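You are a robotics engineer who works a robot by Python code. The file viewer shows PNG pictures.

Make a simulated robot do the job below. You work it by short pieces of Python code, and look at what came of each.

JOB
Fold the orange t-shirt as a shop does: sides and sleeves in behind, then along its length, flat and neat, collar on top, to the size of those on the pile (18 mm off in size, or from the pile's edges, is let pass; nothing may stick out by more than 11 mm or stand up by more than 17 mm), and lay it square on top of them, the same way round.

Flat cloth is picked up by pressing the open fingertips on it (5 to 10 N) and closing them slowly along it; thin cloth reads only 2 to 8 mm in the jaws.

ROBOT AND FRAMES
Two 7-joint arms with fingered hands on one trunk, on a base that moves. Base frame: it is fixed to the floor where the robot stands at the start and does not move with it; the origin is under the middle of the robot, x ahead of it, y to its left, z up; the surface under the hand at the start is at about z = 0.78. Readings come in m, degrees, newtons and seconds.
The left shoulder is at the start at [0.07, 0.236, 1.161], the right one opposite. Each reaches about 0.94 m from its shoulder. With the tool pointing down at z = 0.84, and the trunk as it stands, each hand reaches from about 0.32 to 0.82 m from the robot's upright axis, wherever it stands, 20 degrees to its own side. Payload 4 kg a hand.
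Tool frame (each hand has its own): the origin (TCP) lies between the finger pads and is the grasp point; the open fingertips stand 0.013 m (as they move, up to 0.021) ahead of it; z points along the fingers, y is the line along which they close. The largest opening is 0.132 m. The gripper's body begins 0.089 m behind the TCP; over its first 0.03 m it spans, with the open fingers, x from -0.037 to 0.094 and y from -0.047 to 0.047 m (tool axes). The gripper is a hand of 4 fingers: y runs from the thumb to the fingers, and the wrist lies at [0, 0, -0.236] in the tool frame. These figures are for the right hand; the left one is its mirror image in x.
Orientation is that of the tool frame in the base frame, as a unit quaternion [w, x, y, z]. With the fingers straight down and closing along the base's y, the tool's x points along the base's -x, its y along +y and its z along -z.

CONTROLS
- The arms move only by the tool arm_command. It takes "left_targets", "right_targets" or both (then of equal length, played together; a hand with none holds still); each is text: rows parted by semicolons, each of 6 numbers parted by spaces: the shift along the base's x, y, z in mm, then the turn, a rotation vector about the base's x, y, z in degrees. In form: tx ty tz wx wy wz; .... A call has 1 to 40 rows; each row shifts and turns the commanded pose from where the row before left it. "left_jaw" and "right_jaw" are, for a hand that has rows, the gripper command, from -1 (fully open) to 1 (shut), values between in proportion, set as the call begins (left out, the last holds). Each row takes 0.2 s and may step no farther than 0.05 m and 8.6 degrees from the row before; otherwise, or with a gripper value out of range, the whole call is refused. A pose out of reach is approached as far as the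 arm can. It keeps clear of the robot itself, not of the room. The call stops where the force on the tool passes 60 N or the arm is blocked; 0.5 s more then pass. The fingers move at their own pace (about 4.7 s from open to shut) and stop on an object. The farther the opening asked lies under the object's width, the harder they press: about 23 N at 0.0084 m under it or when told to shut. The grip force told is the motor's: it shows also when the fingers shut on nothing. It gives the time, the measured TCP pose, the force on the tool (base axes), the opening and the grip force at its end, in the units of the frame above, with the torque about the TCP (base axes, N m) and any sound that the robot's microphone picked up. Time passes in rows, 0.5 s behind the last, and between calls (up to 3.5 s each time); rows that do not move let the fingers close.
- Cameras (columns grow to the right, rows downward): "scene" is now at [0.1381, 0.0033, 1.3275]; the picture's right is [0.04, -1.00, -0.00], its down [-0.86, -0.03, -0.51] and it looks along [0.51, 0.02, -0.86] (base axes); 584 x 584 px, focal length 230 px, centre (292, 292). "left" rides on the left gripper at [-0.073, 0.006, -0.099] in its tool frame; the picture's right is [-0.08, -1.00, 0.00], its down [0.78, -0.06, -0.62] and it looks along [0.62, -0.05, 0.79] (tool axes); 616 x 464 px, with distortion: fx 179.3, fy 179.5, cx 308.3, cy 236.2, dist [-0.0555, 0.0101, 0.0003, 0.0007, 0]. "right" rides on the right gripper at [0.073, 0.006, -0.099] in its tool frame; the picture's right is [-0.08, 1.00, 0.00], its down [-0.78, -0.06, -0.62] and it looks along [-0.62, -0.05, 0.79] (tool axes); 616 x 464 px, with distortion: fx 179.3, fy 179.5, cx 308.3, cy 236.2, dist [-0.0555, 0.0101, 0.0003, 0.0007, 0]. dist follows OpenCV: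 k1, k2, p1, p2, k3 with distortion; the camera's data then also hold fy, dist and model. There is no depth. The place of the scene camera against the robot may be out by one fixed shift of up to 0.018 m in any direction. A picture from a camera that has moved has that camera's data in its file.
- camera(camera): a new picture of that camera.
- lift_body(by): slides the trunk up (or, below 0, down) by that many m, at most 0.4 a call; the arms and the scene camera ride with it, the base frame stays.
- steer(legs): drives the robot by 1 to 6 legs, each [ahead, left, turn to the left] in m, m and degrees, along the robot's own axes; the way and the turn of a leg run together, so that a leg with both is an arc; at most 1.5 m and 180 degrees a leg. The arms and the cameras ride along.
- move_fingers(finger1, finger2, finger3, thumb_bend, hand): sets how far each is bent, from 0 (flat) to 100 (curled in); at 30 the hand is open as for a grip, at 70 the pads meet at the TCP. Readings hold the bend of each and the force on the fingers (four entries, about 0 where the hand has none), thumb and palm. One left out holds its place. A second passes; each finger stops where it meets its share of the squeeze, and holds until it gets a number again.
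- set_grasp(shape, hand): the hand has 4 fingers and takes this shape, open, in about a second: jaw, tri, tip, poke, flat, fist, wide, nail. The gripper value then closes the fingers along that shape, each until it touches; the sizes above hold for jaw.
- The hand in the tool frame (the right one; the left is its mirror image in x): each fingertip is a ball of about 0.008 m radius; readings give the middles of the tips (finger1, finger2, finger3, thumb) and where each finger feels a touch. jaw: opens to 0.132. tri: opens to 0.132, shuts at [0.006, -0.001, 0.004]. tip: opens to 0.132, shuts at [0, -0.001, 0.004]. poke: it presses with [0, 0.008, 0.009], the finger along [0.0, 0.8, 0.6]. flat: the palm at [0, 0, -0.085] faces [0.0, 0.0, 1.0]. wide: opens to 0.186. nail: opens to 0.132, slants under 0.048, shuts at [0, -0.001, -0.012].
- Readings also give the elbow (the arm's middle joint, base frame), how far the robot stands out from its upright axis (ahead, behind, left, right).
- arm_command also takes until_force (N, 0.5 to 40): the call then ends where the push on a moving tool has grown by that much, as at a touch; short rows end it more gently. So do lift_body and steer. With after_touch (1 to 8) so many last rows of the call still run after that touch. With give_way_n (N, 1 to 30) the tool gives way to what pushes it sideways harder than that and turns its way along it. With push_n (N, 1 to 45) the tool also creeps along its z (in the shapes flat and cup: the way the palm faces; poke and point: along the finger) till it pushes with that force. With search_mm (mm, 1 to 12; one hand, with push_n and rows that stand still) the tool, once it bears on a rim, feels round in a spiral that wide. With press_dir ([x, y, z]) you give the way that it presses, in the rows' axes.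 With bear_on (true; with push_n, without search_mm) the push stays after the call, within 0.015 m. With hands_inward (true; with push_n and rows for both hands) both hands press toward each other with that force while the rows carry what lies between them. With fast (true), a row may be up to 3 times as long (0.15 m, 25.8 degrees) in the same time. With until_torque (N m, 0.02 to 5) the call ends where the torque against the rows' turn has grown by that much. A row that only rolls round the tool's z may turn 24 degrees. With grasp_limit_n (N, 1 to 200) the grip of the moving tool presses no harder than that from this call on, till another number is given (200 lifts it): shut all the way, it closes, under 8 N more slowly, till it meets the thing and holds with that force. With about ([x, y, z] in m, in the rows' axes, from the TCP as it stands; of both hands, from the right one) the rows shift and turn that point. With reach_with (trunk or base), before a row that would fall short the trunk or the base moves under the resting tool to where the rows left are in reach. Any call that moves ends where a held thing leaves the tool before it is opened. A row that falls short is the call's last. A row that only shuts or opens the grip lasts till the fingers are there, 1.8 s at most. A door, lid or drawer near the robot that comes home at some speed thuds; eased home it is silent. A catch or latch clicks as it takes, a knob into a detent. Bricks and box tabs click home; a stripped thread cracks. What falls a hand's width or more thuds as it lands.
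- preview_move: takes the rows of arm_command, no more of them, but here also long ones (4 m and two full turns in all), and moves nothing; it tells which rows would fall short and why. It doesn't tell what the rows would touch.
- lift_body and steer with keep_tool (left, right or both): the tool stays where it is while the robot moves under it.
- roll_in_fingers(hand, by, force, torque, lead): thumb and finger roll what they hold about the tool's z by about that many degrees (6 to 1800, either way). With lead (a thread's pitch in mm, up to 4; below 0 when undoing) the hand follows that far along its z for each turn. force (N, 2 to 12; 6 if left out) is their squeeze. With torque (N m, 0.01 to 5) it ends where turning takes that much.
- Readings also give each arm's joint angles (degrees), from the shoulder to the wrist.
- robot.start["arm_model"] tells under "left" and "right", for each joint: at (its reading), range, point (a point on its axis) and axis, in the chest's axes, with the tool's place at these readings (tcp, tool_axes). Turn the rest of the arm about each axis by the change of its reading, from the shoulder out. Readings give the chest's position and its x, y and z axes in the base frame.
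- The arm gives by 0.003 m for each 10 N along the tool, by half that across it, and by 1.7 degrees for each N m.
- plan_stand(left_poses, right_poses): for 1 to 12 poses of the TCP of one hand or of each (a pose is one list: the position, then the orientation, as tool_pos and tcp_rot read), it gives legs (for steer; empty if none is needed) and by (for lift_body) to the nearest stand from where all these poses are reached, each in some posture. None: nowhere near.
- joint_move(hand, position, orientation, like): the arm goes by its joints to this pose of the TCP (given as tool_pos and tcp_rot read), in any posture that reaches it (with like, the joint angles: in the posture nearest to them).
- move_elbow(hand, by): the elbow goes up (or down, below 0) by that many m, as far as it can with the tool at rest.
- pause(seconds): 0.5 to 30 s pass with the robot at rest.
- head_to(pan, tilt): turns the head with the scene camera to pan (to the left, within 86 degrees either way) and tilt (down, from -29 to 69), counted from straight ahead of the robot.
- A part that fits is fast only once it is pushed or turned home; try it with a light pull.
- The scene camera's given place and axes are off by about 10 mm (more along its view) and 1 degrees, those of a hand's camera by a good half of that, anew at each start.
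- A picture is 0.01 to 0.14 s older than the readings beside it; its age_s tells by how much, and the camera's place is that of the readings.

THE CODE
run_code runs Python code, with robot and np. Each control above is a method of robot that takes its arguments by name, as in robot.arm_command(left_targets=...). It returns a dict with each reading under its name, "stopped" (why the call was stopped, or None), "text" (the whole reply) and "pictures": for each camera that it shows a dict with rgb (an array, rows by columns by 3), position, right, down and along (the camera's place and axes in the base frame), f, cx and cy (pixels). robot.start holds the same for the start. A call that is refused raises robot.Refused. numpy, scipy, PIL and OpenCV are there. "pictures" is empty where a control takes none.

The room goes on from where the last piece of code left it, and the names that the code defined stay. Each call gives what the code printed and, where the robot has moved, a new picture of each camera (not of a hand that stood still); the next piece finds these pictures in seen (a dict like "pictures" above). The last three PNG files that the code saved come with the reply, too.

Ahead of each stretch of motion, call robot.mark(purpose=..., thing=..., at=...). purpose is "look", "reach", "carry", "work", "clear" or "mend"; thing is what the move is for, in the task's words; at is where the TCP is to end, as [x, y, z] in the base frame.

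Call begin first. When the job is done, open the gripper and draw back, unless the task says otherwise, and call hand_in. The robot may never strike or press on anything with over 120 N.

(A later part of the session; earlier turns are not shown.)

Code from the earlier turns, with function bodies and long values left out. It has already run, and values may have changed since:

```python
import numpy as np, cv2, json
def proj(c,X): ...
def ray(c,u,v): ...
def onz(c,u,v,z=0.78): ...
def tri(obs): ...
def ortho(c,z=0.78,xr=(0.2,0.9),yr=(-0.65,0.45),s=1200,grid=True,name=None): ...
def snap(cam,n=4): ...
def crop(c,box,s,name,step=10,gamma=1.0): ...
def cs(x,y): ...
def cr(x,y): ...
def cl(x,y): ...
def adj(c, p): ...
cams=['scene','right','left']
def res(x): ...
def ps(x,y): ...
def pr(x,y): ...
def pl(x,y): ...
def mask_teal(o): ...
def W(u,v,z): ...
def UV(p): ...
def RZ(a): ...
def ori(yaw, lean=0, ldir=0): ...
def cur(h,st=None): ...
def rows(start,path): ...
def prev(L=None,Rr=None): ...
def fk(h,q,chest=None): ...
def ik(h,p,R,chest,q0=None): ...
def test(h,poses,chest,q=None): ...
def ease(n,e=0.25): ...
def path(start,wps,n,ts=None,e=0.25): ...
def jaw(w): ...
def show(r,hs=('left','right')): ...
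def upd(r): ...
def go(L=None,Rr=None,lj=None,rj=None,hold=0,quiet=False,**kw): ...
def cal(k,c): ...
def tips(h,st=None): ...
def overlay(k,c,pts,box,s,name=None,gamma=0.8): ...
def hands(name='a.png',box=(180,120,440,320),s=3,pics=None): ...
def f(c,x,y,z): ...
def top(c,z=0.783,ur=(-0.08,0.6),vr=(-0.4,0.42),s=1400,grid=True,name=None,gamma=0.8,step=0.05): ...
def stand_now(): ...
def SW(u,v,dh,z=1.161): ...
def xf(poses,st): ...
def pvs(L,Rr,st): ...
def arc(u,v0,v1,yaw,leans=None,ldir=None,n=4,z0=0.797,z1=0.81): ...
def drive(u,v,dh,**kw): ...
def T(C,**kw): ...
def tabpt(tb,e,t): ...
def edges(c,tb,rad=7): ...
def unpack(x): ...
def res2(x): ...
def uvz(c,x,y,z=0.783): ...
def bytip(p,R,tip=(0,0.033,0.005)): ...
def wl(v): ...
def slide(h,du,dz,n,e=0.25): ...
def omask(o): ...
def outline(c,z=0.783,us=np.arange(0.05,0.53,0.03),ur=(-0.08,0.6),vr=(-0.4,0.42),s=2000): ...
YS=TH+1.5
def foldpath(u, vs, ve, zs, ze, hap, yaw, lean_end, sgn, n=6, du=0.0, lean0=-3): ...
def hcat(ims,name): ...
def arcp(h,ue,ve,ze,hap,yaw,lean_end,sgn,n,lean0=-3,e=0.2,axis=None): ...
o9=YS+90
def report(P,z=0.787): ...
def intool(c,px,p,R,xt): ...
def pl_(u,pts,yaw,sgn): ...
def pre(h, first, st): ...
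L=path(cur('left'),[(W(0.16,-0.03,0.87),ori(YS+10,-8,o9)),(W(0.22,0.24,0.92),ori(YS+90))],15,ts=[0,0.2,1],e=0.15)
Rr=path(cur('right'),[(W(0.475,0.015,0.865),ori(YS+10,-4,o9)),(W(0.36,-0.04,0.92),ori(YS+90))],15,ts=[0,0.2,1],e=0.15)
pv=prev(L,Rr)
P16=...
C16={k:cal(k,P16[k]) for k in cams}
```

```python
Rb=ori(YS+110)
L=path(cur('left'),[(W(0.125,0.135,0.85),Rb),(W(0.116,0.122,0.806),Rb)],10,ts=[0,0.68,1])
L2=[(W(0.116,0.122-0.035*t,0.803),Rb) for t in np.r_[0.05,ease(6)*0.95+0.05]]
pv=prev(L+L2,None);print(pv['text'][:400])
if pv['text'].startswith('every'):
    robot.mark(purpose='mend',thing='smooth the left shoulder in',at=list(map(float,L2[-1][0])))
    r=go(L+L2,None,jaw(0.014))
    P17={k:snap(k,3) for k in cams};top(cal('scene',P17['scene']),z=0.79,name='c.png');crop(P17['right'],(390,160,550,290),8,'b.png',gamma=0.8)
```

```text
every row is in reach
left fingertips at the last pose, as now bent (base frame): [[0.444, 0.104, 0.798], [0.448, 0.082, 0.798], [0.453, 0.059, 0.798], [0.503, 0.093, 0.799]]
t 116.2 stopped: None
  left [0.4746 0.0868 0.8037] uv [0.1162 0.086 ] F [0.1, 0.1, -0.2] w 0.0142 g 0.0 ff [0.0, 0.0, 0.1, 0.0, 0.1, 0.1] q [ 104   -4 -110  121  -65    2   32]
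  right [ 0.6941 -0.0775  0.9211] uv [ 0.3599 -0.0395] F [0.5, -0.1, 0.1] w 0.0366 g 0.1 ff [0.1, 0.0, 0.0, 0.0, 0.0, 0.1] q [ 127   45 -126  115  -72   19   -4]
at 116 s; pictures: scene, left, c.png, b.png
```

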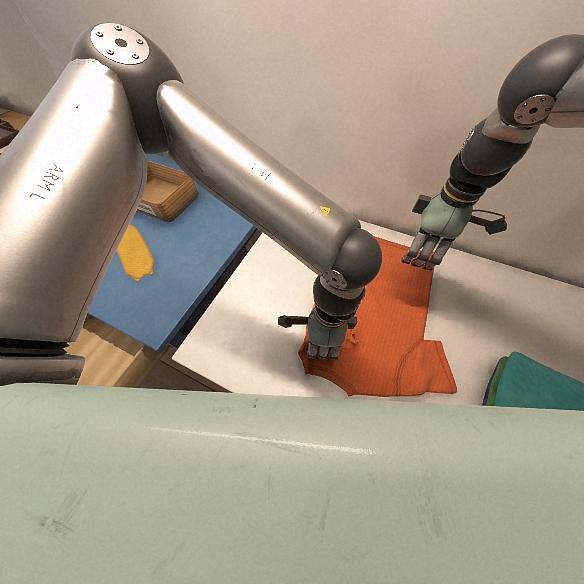

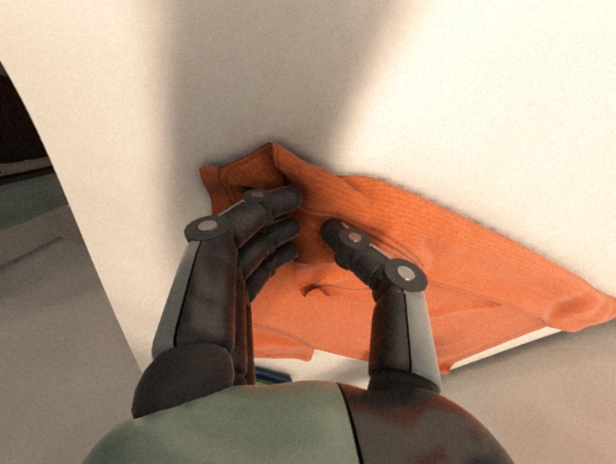

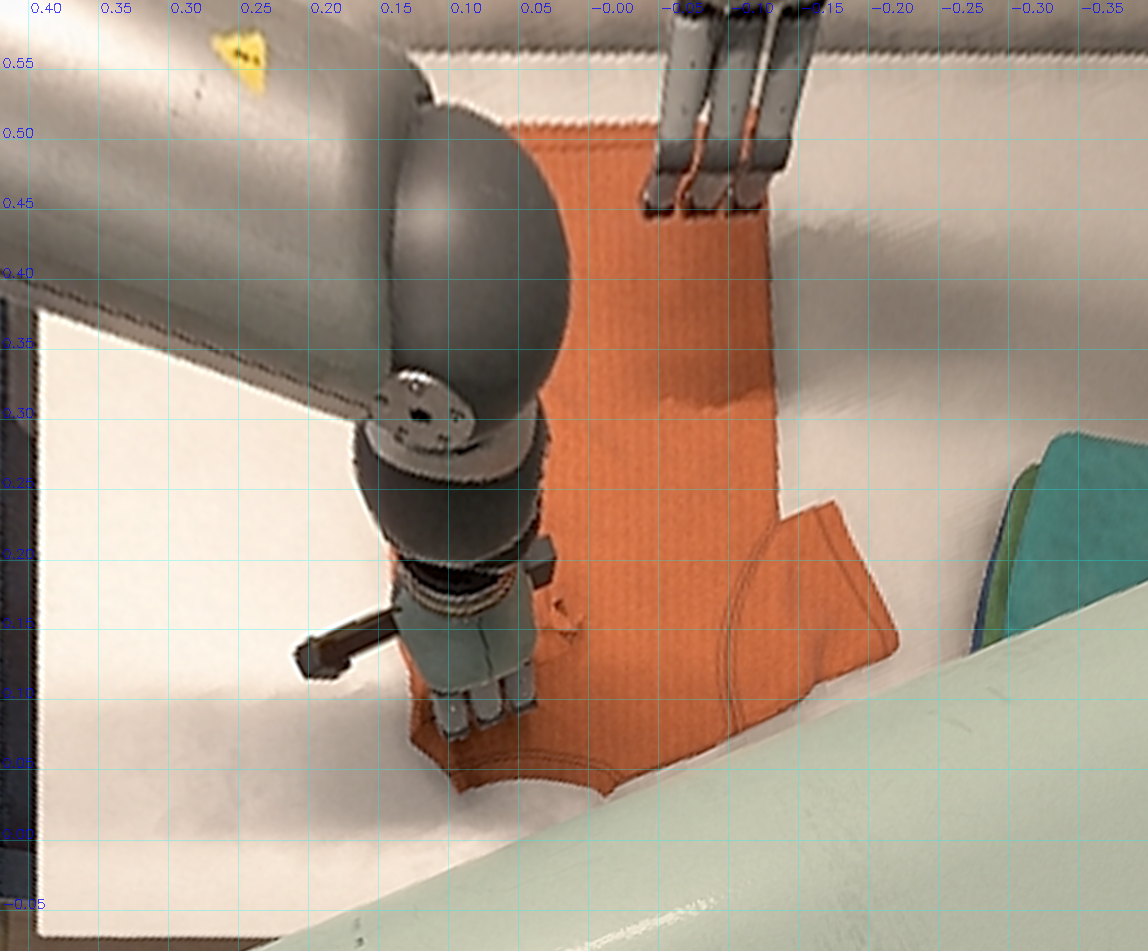

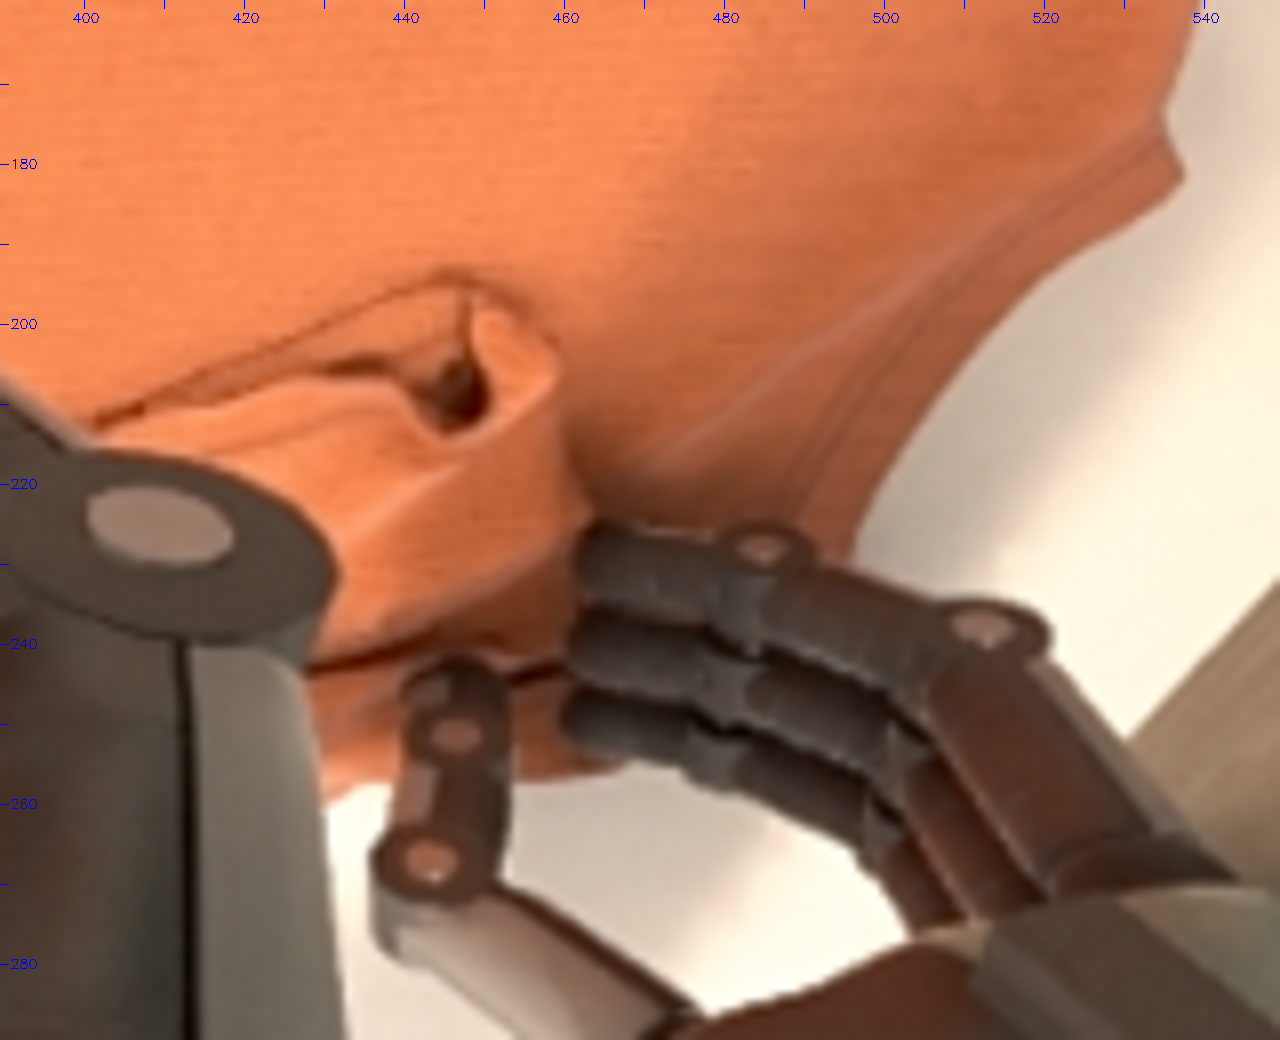

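```python
L=path(cur('left'),[(W(0.117,0.088,0.84),ori(YS+112)),(W(0.20,0.19,0.92),ori(YS+135))],10,ts=[0,0.3,1])
r=go(L,None,jaw(0.038))
P18={k:snap(k,3) for k in cams};top(cal('scene',P18['scene']),z=0.787,name='c.png');crop(P18['right'],(390,160,550,290),8,'b.png',gamma=0.8);report(P18)
```

```text
t 118.7 stopped: None
  left [0.5749 0.1756 0.9197] uv [0.2003 0.1903] F [-0.1, -0.2, -0.3] w 0.0389 g 0.1 ff [0.0, 0.1, 0.0, 0.0, 0.0, 0.0] q [ 118   14 -107  116  -69   20   36]
  right [ 0.6941 -0.0774  0.9211] uv [ 0.3599 -0.0394] F [0.9, 0.4, 0.1] w 0.0366 g 0.0 ff [0.1, 0.1, 0.1, 0.0, 0.0, 0.1] q [ 127   45 -126  116  -72   19   -4]
scene
[[ 0.05   0.08   0.11   0.14   0.17   0.2    0.23   0.26   0.29   0.32   0.35   0.38   0.41   0.44   0.47   0.5    0.53 ]
 [ 0.116  0.142  0.139  0.139  0.143  0.143  0.144  0.146  0.147  0.148  0.149  0.149  0.149  0.146  0.146  0.275  0.272]
 [-0.049 -0.118 -0.163 -0.223 -0.214 -0.198 -0.184 -0.136 -0.136 -0.136 -0.134 -0.132 -0.132 -0.13  -0.108 -0.083  0.269]]
right
[[ 0.05   0.08   0.11   0.14   0.17   0.2    0.23   0.26   0.29   0.32   0.35   0.38   0.41   0.44   0.47   0.5  ]
 [ 0.113  0.153  0.151  0.137  0.064  0.328  0.288  0.005 -0.002  0.156  0.157  0.158  0.159  0.158  0.153  0.074]
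 [-0.032 -0.109 -0.158 -0.17  -0.173 -0.176 -0.178 -0.132 -0.13  -0.129 -0.128 -0.126 -0.126 -0.126 -0.124 -0.121]]
left
[[ 0.05   0.08   0.11   0.14   0.17   0.2    0.23   0.26   0.29   0.32   0.35   0.38   0.41   0.44   0.47   0.5    0.53 ]
 [ 0.108  0.138  0.135  0.136  0.14   0.084  0.14   0.142  0.143  0.163  0.144  0.146  0.146  0.142  0.143  0.144  0.153]
 [-0.039 -0.12  -0.181 -0.227 -0.225  0.079  0.106  0.068 -0.008 -0.094 -0.231 -0.276 -0.306 -0.296 -0.337 -0.376 -0.384]]
at 119 s; pictures: scene, left, c.png, b.png
```

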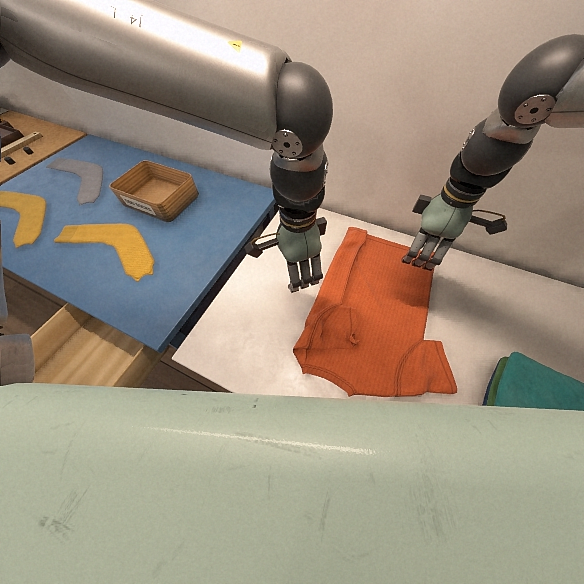

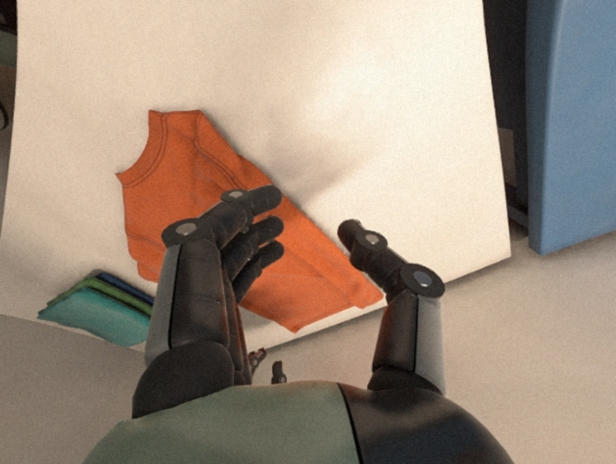

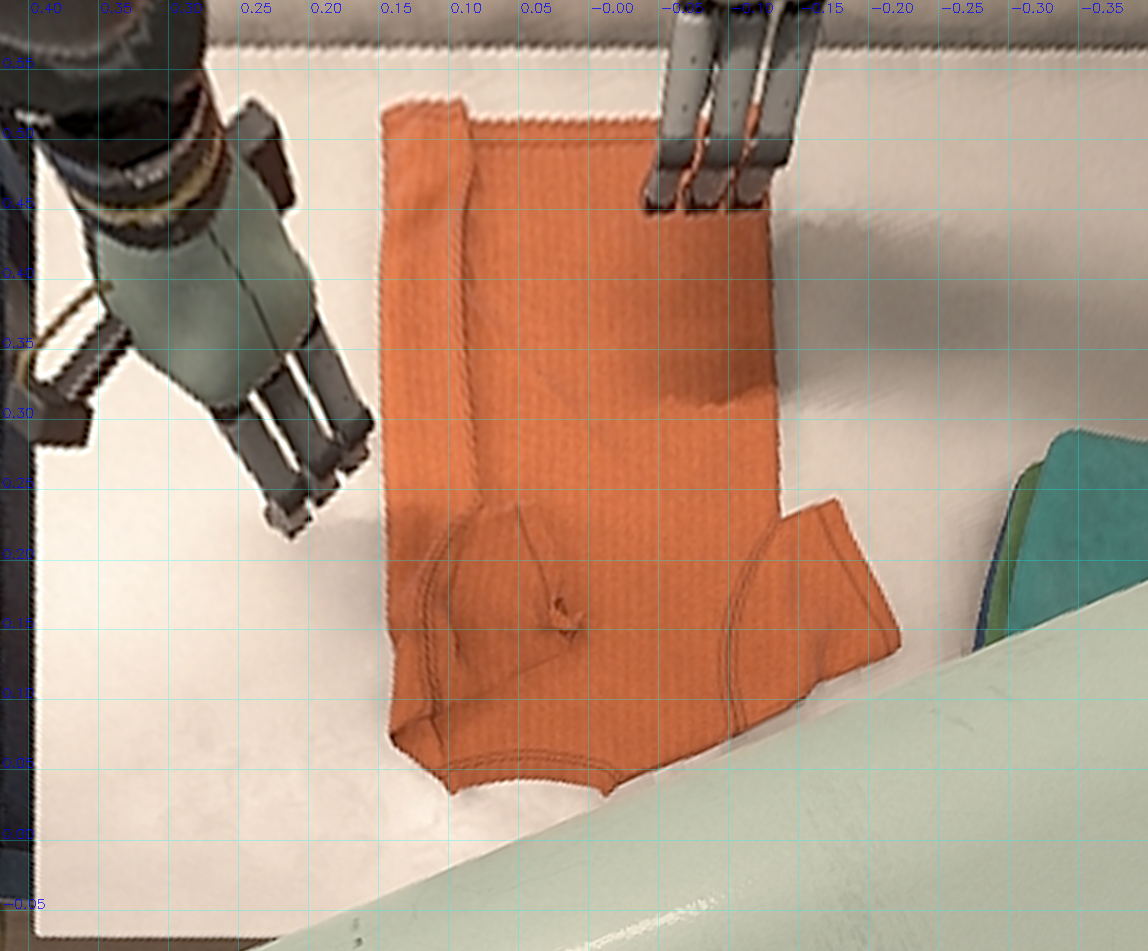

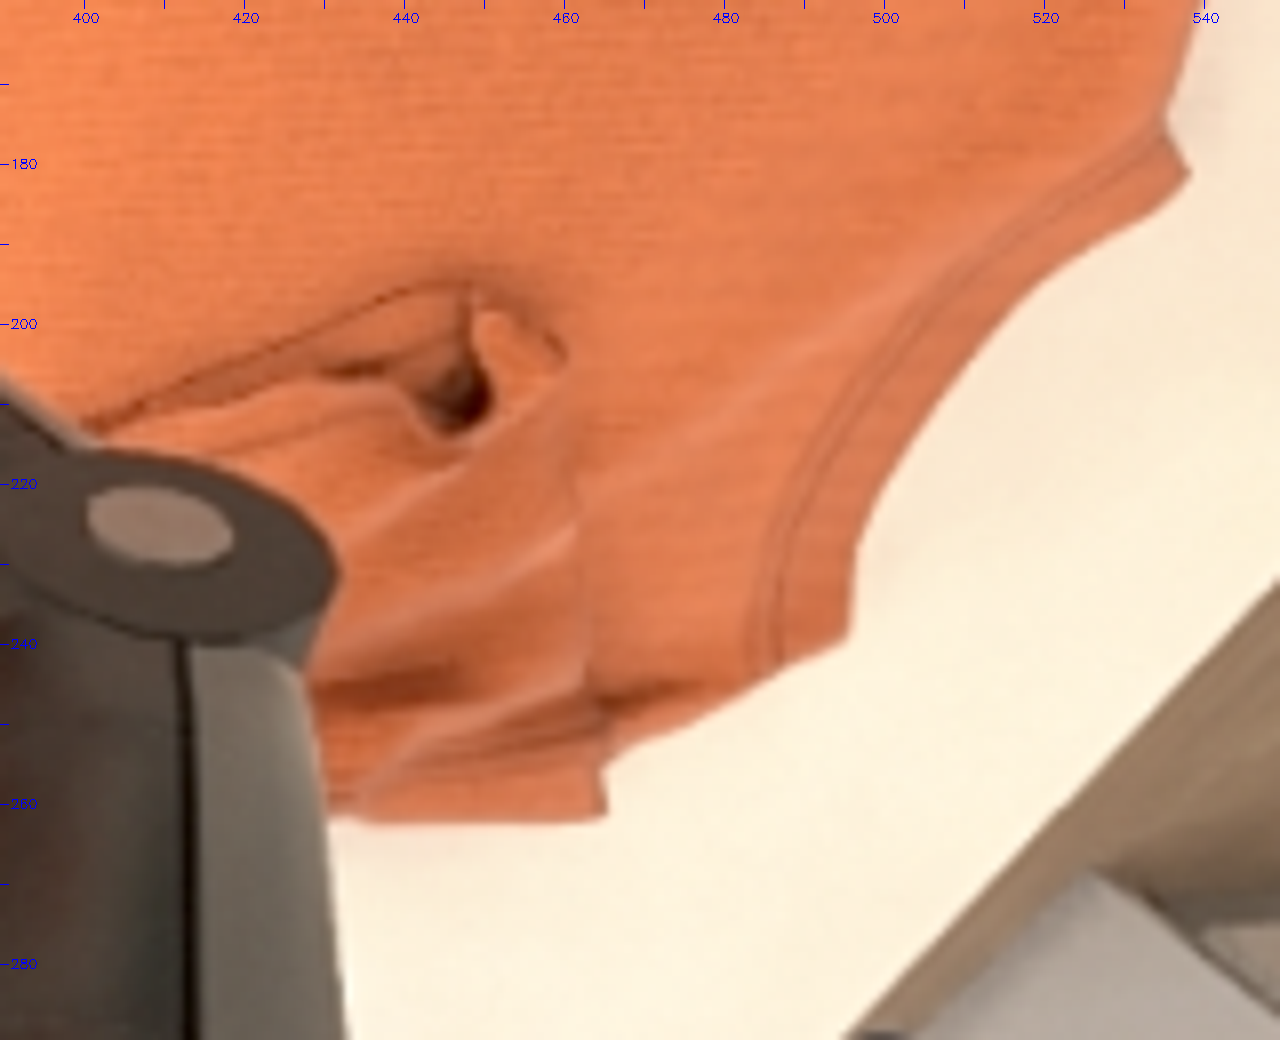

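```python
robot.mark(purpose='reach',thing='right sleeve and side of the orange t-shirt',at=list(map(float,W(0.138,-0.212,0.796))))
r=drive(-0.185,0.005,-14)
o9r=YS-90;Y2=YS+180
Rp=ori(Y2,-3,o9r)
L=path(cur('left'),[(W(0.48,-0.114,0.857),Rp)],14);Rr=path(cur('right'),[(W(0.16,-0.25,0.89),ori(Y2-25)),(W(0.139,-0.208,0.857),Rp)],14,ts=[0,0.7,1])
pv=prev(L,Rr);print(pv['text'][:300])
if pv['text'].startswith('every'):
    r=go(L,Rr,jaw(0.038),jaw(0.038))
    P19={k:snap(k,3) for k in cams}
    hcat([top(cal('left',P19['left']),ur=(0.33,0.58),vr=(-0.22,0.01),s=3000,step=0.02),top(cal('right',P19['right']),ur=(0.03,0.28),vr=(-0.3,-0.07),s=3000,step=0.02)],'a.png');top(cal('scene',P19['scene']),name='c.png')
```

```text
t 120.9 stopped: None
  left [ 0.557  -0.1009  0.9195] uv [ 0.2286 -0.0854] F [-0.1, -0.2, -0.2] w 0.0389 g 0.0 ff [0.0, 0.1, 0.1, 0.0, 0.0, 0.0] q [ 118   14 -107  116  -69   20   36]
  right [ 0.5026 -0.3755  0.9209] uv [ 0.2205 -0.3652] F [0.5, -0.6, -0.2] w 0.0366 g 0.0 ff [0.0, 0.1, 0.0, 0.0, 0.1, 0.1] q [ 127   45 -126  116  -72   19   -4]
base [0.1614, 0.0603, -24.3] [-0.188  0.008] -14.7
every row is in reach
left fingertips at the last pose, as now bent (base frame): [[0.773, -0.195, 0.851], [0.796, -0.198, 0.851], [0.819, -0.2, 0.851], [0.804, -0.143, 0.856]]
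right fingertips at the last pose, as now bent (base frame): [[0.467, -0.236, 0.851], [0.444, -0.234, 0.851], [0.421, -0.23
Traceback (most recent call last):
  File "code54", line 9, in <module>
    r=go(L,Rr,jaw(0.038),jaw(0.038))
  File "code9", line 28, in go
    r=upd(robot.arm_command(**kw))
          ~~~~~~~~~~~~~~~~~^^^^^^
Refused: row 3 steps farther than a row can; nothing moved
at 121 s; pictures: scene, right, left
```

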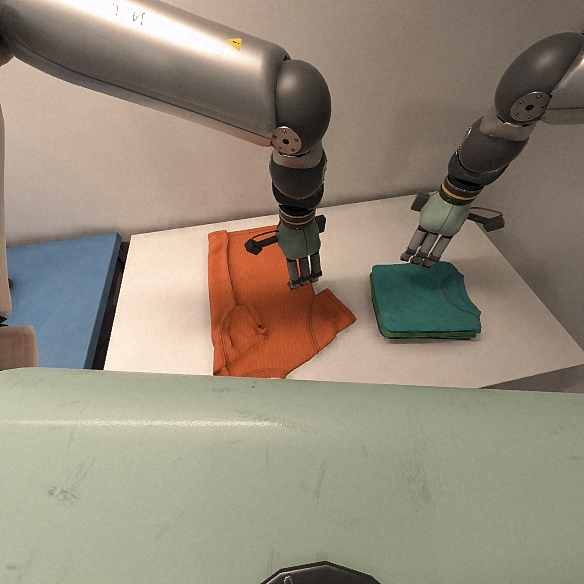

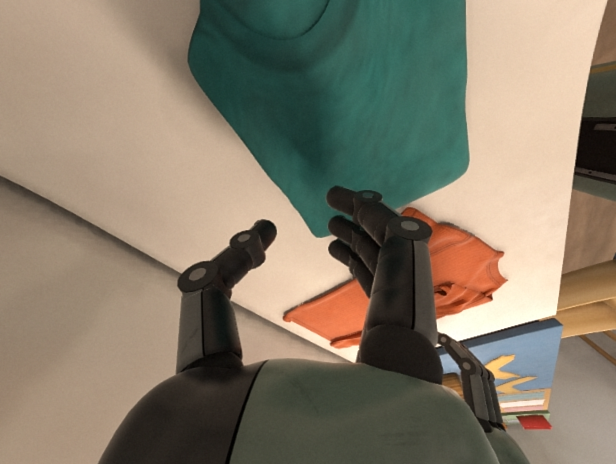

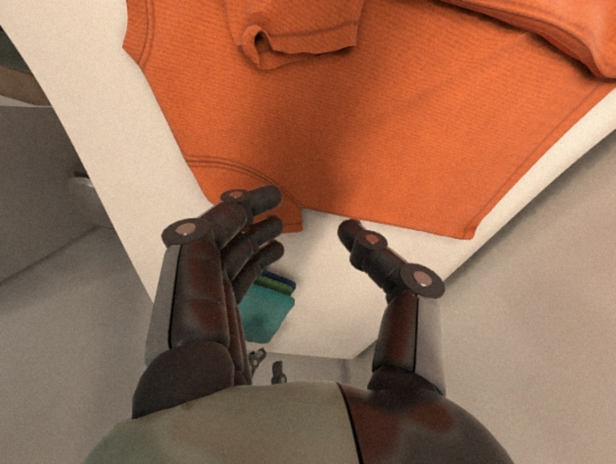

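```python
PP={k:snap(k,4) for k in cams}
L=path(cur('left'),[(W(0.48,-0.114,0.857),Rp)],22,e=0.15);Rr=path(cur('right'),[(W(0.16,-0.25,0.89),ori(Y2-35)),(W(0.139,-0.208,0.857),Rp)],22,ts=[0,0.72,1],e=0.15)
pv=prev(L,Rr);print(pv['text'][:100])
if pv['text'].startswith('every'):
    r=go(L,Rr,jaw(0.038),jaw(0.038))
    P19={k:snap(k,3) for k in cams}
    hcat([top(cal('left',P19['left']),ur=(0.33,0.58),vr=(-0.22,0.01),s=3000,step=0.02),top(cal('right',P19['right']),ur=(0.03,0.28),vr=(-0.3,-0.07),s=3000,step=0.02)],'a.png');top(cal('scene',P19['scene']),name='c.png')
```

```text
every row is in reach
left fingertips at the last pose, as now bent (base frame): [[0.773, -0.195, 0
t 126.5 stopped: None
  left [ 0.8002 -0.1717  0.8574] uv [ 0.4802 -0.1148] F [0.0, -0.1, -0.2] w 0.0389 g 0.1 ff [0.0, 0.1, 0.0, 0.0, 0.1, 0.0] q [ 101   -9 -127   39  -75   35   64]
  right [ 0.4476 -0.207   0.8578] uv [ 0.1383 -0.2082] F [0.5, -0.1, 0.1] w 0.0366 g 0.0 ff [0.0, 0.1, 0.0, 0.1, 0.0, 0.1] q [ 122   31 -124  136  -56    7  -96]
at 127 s; pictures: scene, right, left, a.png, c.png
```

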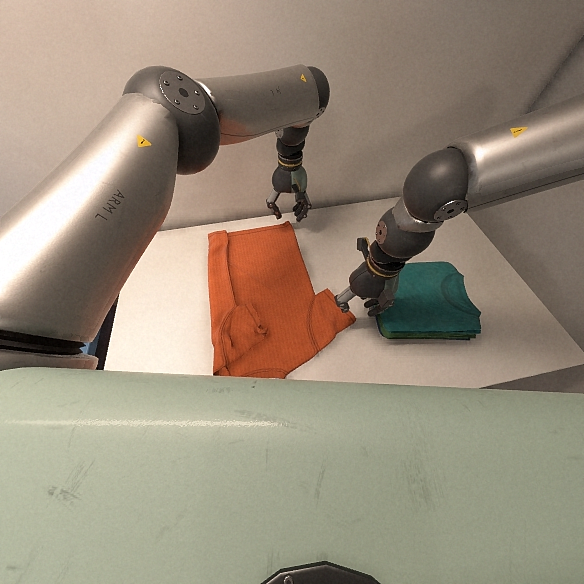

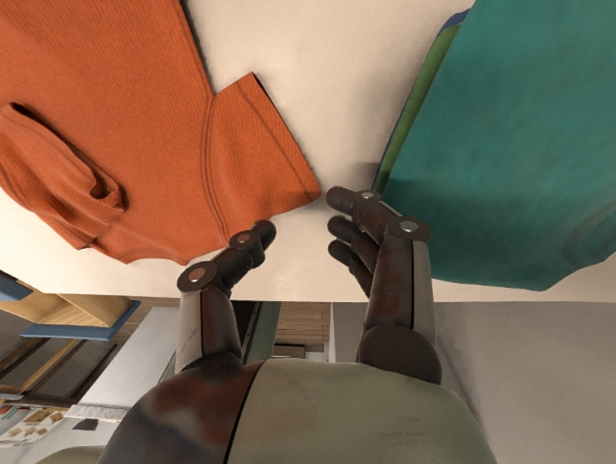

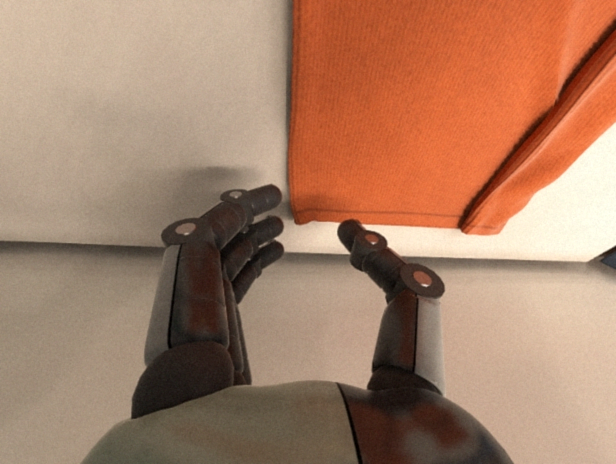

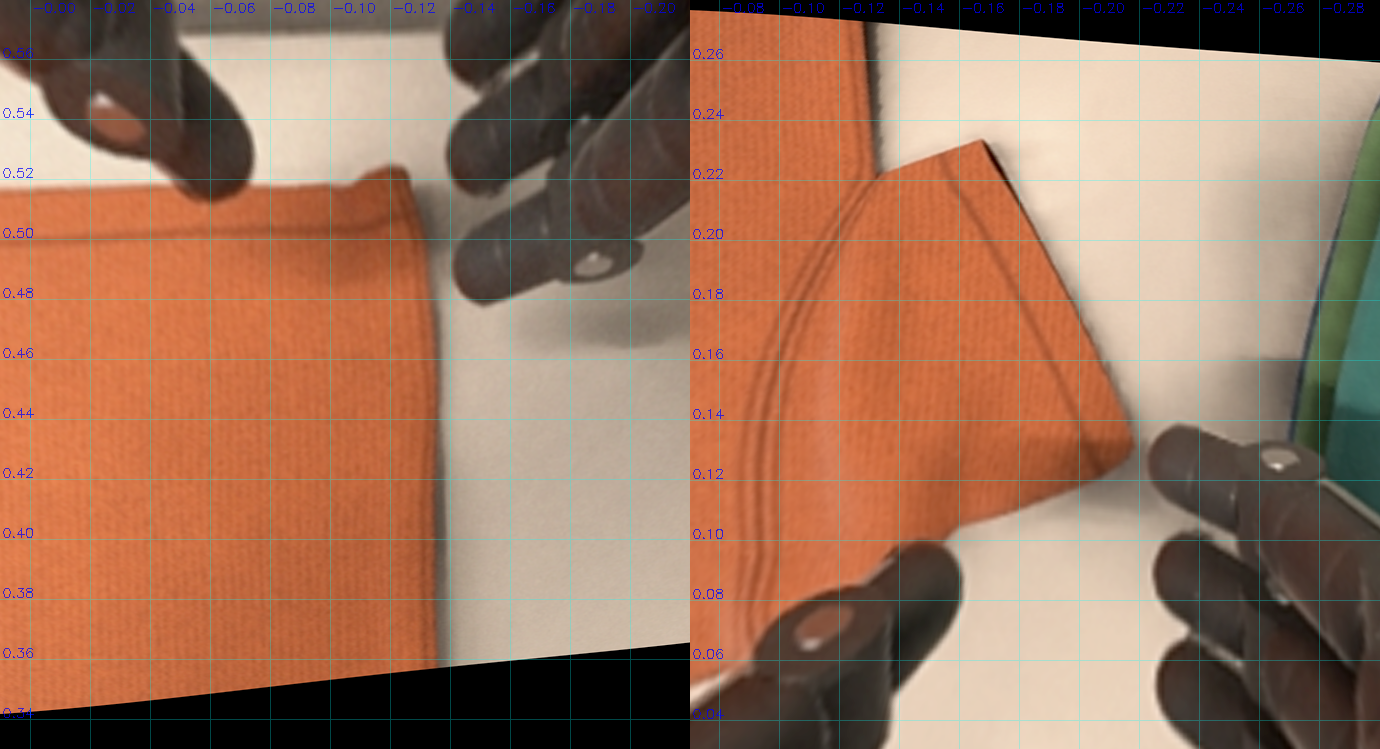

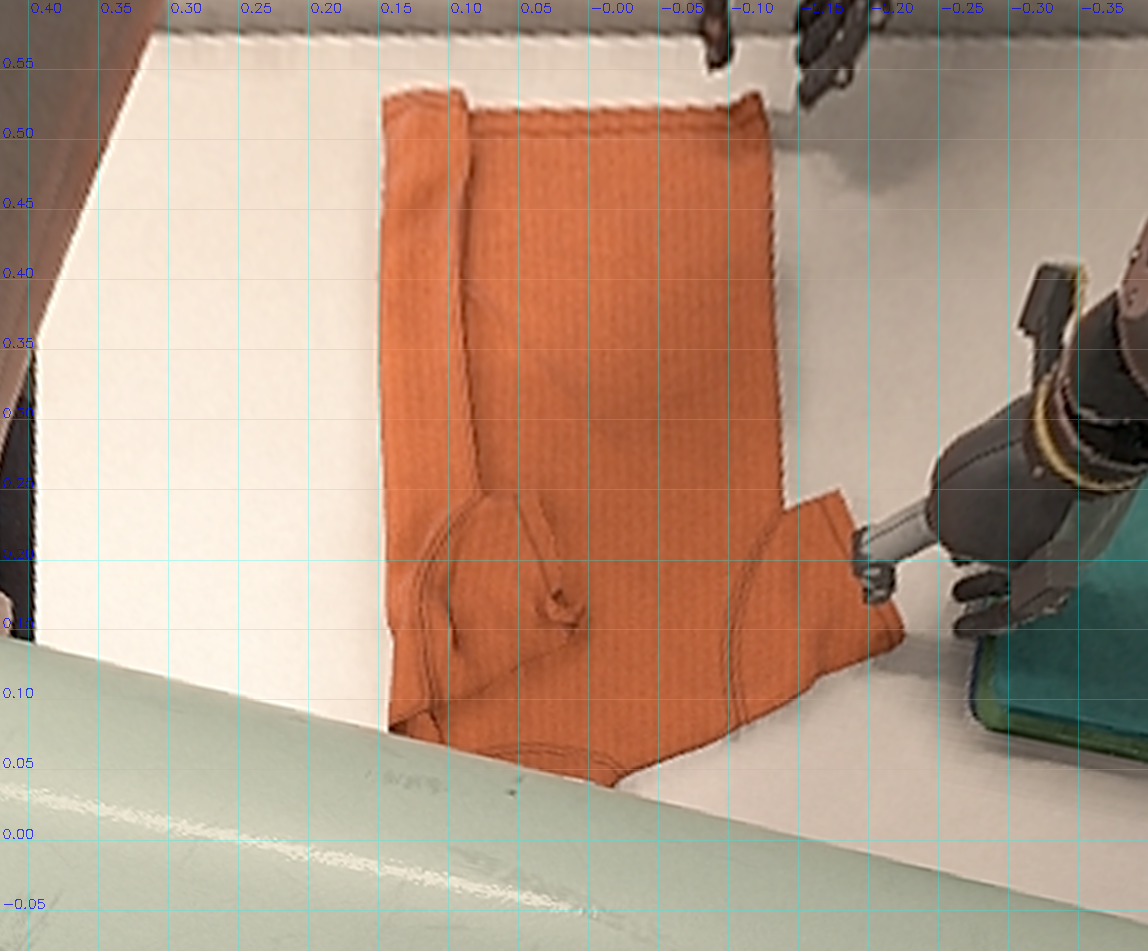

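```python
tl=(W(0.485,-0.122,0.799),Rp);tr=(W(0.136,-0.206,0.798),Rp)
r=go(path(cur('left'),[tl],6),path(cur('right'),[tr],6))
if max(abs(np.array(r['right_force'])))<3:
    r=go([],[],hold=5,push_n=6)
    Q1={k:snap(k,1) for k in ('left','right')}
    if min(r['left_force'][2],r['right_force'][2])>3.5:
        r=go([],[],lj=1,rj=1,hold=4,push_n=6)
        P20={k:snap(k,2) for k in cams}
        hands('a.png',pics=Q1);hands('b.png',pics={k:P20[k] for k in ('left','right')});top(cal('scene',P20['scene']),z=0.785,name='c.png');print(outline(cal('scene',P20['scene']),z=0.787).round(3).T)
```

```text
t 128.3 stopped: None
  left [ 0.8035 -0.1791  0.7983] uv [ 0.4846 -0.1216] F [-0.1, 0.0, -0.1] w 0.0389 g 0.1 ff [0.1, 0.0, 0.0, 0.0, 0.0, 0.0] q [  93  -14 -136   28  -70   40   64]
  right [ 0.446 -0.204  0.798] uv [ 0.1362 -0.2055] F [0.8, 0.4, 1.1] w 0.0366 g 0.1 ff [0.0, 0.1, 0.9, 0.0, 0.1, 0.1] q [ 111   29 -126  133  -57   -2  -99]
t 129.5 stopped: None
  left [ 0.8034 -0.1796  0.7943] uv [ 0.4846 -0.1221] F [-0.6, -0.2, 8.4] w 0.038 g 0.0 ff [3.7, 2.7, 2.1, 0.1, 0.0, 0.0] q [  93  -14 -136   28  -70   40   64]
  right [ 0.4453 -0.2042  0.7958] uv [ 0.1356 -0.2058] F [-0.7, -0.2, 6.8] w 0.037 g 0.0 ff [1.5, 2.3, 2.9, 0.0, 0.1, 0.1] q [ 111   28 -126  132  -57   -2  -99]
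t 132.9 stopped: None
  left [ 0.804  -0.1781  0.7939] uv [ 0.485  -0.1205] F [-0.1, 1.0, 6.6] w 0.0 g 23.0 ff [0.0, 5.3, 0.1, 0.1, 0.0, 0.0] q [  93  -14 -136   28  -70   40   64]
  right [ 0.4466 -0.2034  0.7953] uv [ 0.1367 -0.2048] F [1.1, 1.2, 4.3] w 0.0 g 22.4 ff [0.0, 3.4, 0.1, 0.1, 0.0, 0.0] q [ 111   29 -126  132  -57   -2  -99]
[[ 0.05   0.08   0.11   0.14   0.17   0.2    0.23   0.26   0.29   0.32   0.35   0.38   0.41   0.44   0.47   0.5    0.53 ]
 [ 0.045  0.131  0.132  0.13   0.135  0.134  0.135  0.136  0.317  0.298  0.281  0.264  0.246  0.227  0.206  0.184  0.17 ]
 [-0.047 -0.118 -0.178 -0.2   -0.176 -0.193 -0.185 -0.15  -0.316 -0.329 -0.136 -0.131 -0.125 -0.119 -0.112 -0.122 -0.083]]
at 133 s; pictures: scene, right, left, a.png, b.png, c.png
```

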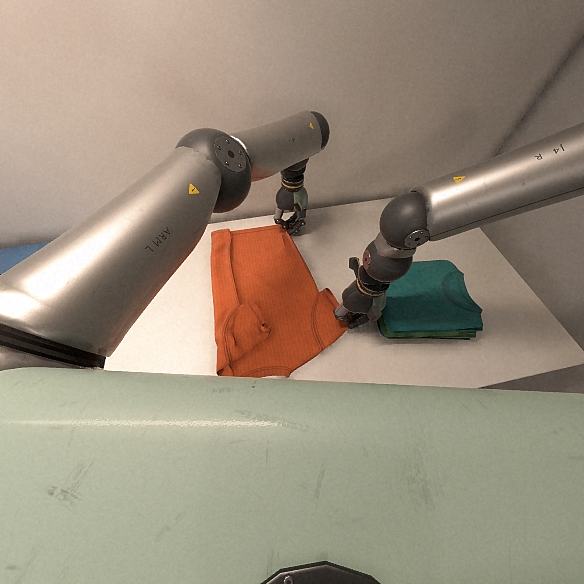

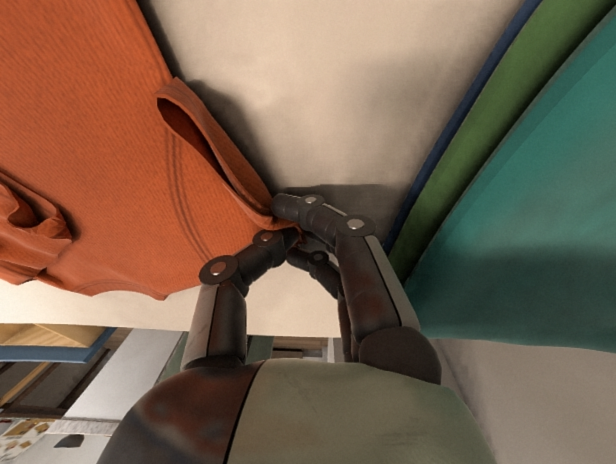

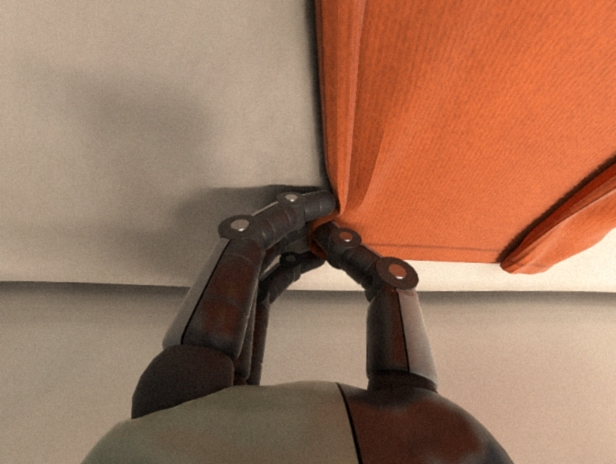

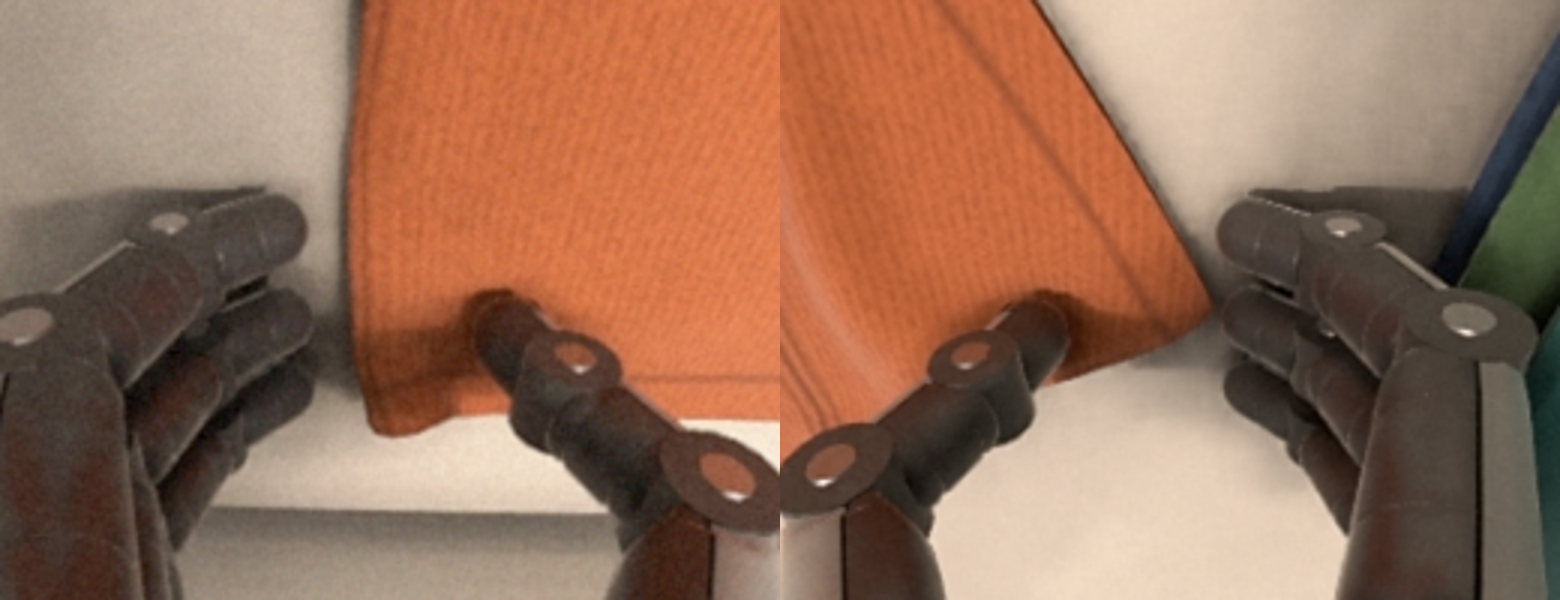

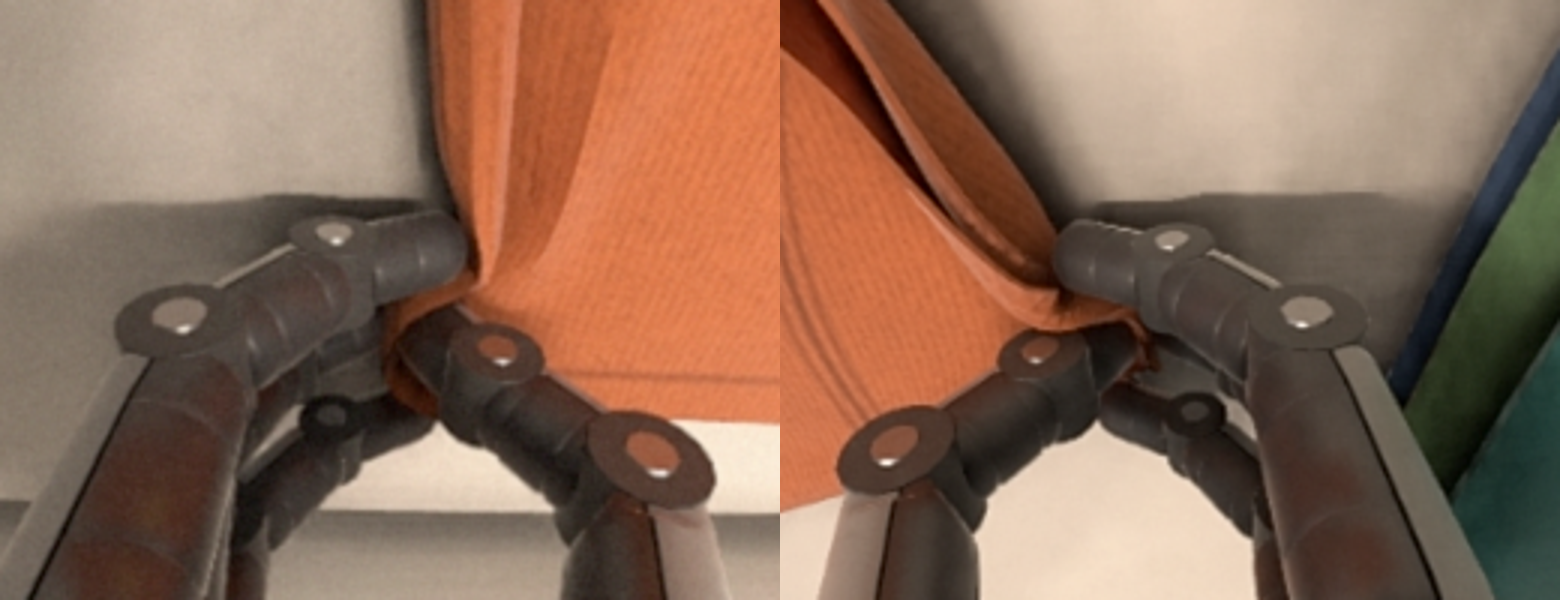

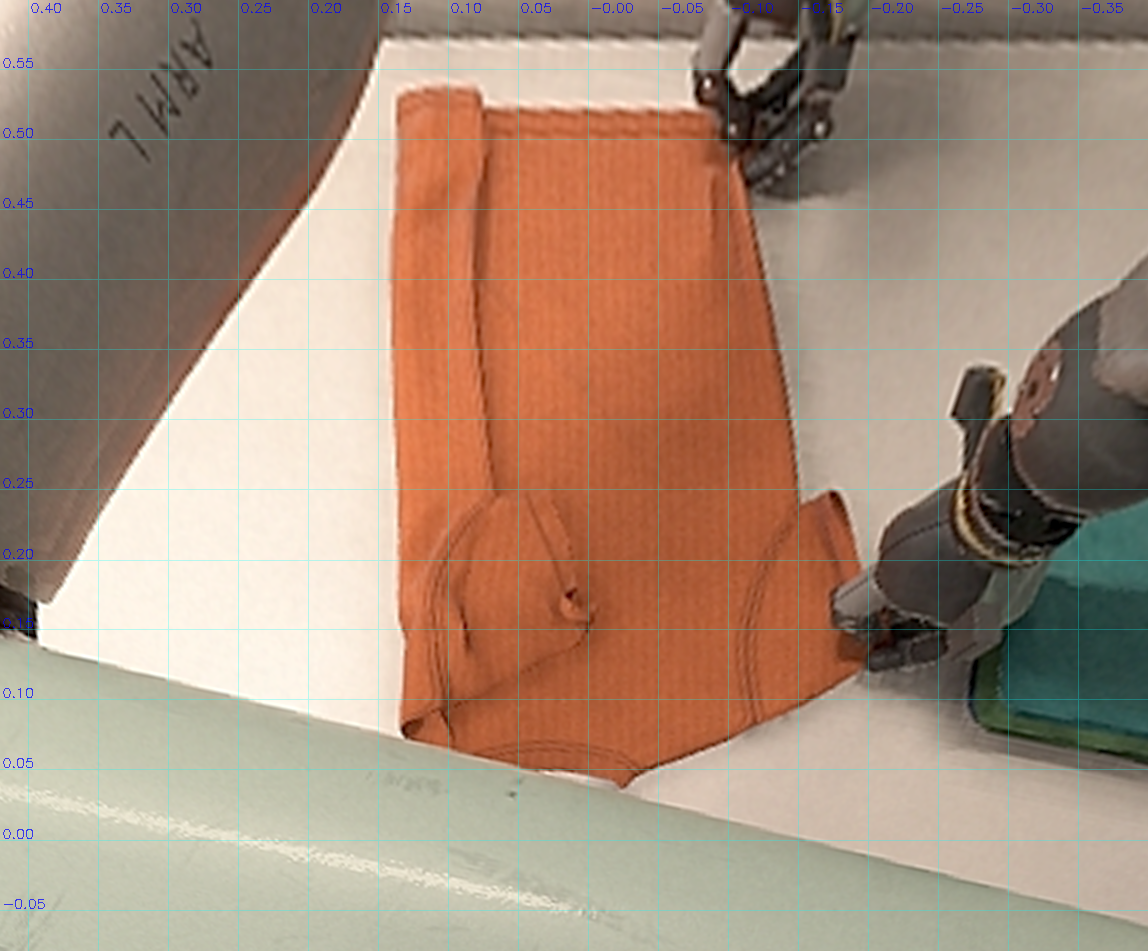

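```python
ts=[0,0.17,0.34,0.57,0.79,1]
Rr=path(cur('right'),[(W(0.137+du,v,z),ori(Y2,l,o9r)) for du,v,z,l in [(0,-0.180,0.838,-1),(0.001,-0.138,0.868,1),(0.002,-0.072,0.882,4),(0.003,-0.022,0.863,6),(0.004,0.013,0.820,8)]],24,ts=ts,e=0.18)
L=path(cur('left'),[(W(0.485+du,v,z),ori(Y2,l,o9r)) for du,v,z,l in [(0,-0.114,0.812,6),(0,-0.100,0.827,15),(0,-0.075,0.835,26),(0,-0.052,0.829,36),(-0.001,-0.036,0.815,45)]],24,ts=ts,e=0.18)
pv=prev(L,Rr);print(pv['text'][:300])
if pv['text'].startswith('every'):
    robot.mark(purpose='work',thing='fold the right side and sleeve in',at=list(map(float,Rr[-1][0])))
    r=go(L,Rr)
    P21={k:snap(k,3) for k in cams};top(cal('scene',P21['scene']),z=0.787,name='c.png');hands('b.png',pics={k:P21[k] for k in ('left','right')});report(P21)
```

```text
every row is in reach
left fingertips at the last pose, as now bent (base frame): [[0.794, -0.089, 0.807], [0.815, -0.105, 0.813], [0.84, -0.095, 0.808], [0.817, -0.09, 0.802]]
right fingertips at the last pose, as now bent (base frame): [[0.51, 0.016, 0.816], [0.485, 0.001, 0.813], [0.465, 0.021, 0
t 138.8 stopped: None
  left [ 0.8164 -0.0961  0.8119] uv [ 0.4836 -0.0376] F [-0.2, 0.7, 0.5] w 0.0 g 23.2 ff [0.1, 0.0, 0.0, 0.0, 0.0, 0.0] q [ 82  44 -98  81 -38  22  59]
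  right [0.4862 0.0096 0.8173] uv [0.1404 0.0118] F [0.9, 0.1, 0.5] w 0.0 g 23.5 ff [0.0, 0.1, 0.0, 0.0, 0.0, 0.0] q [ 113  -17 -111  111  -64   13  -70]
scene
[[ 0.05   0.08   0.11   0.14   0.17   0.2    0.23   0.26   0.29   0.32   0.35   0.38   0.41 ]
 [ 0.042  0.13   0.131  0.129  0.135  0.134  0.135  0.134  0.016  0.017  0.026  0.018 -0.027]
 [-0.039 -0.066 -0.077 -0.066 -0.054 -0.055 -0.056 -0.058 -0.058 -0.058 -0.058 -0.058 -0.061]]
right
[[ 0.05   0.08   0.11   0.14   0.17   0.2    0.23 ]
 [ 0.111  0.143  0.141  0.141  0.143  0.143  0.145]
 [-0.07  -0.054 -0.069 -0.055 -0.048 -0.049 -0.05 ]]
left
[[ 0.38   0.41   0.44   0.47   0.5    0.53 ]
 [ 0.003  0.047  0.071  0.093  0.114  0.129]
 [-0.064 -0.066 -0.066 -0.071 -0.081 -0.126]]
at 139 s; pictures: scene, right, left, c.png, b.png
```

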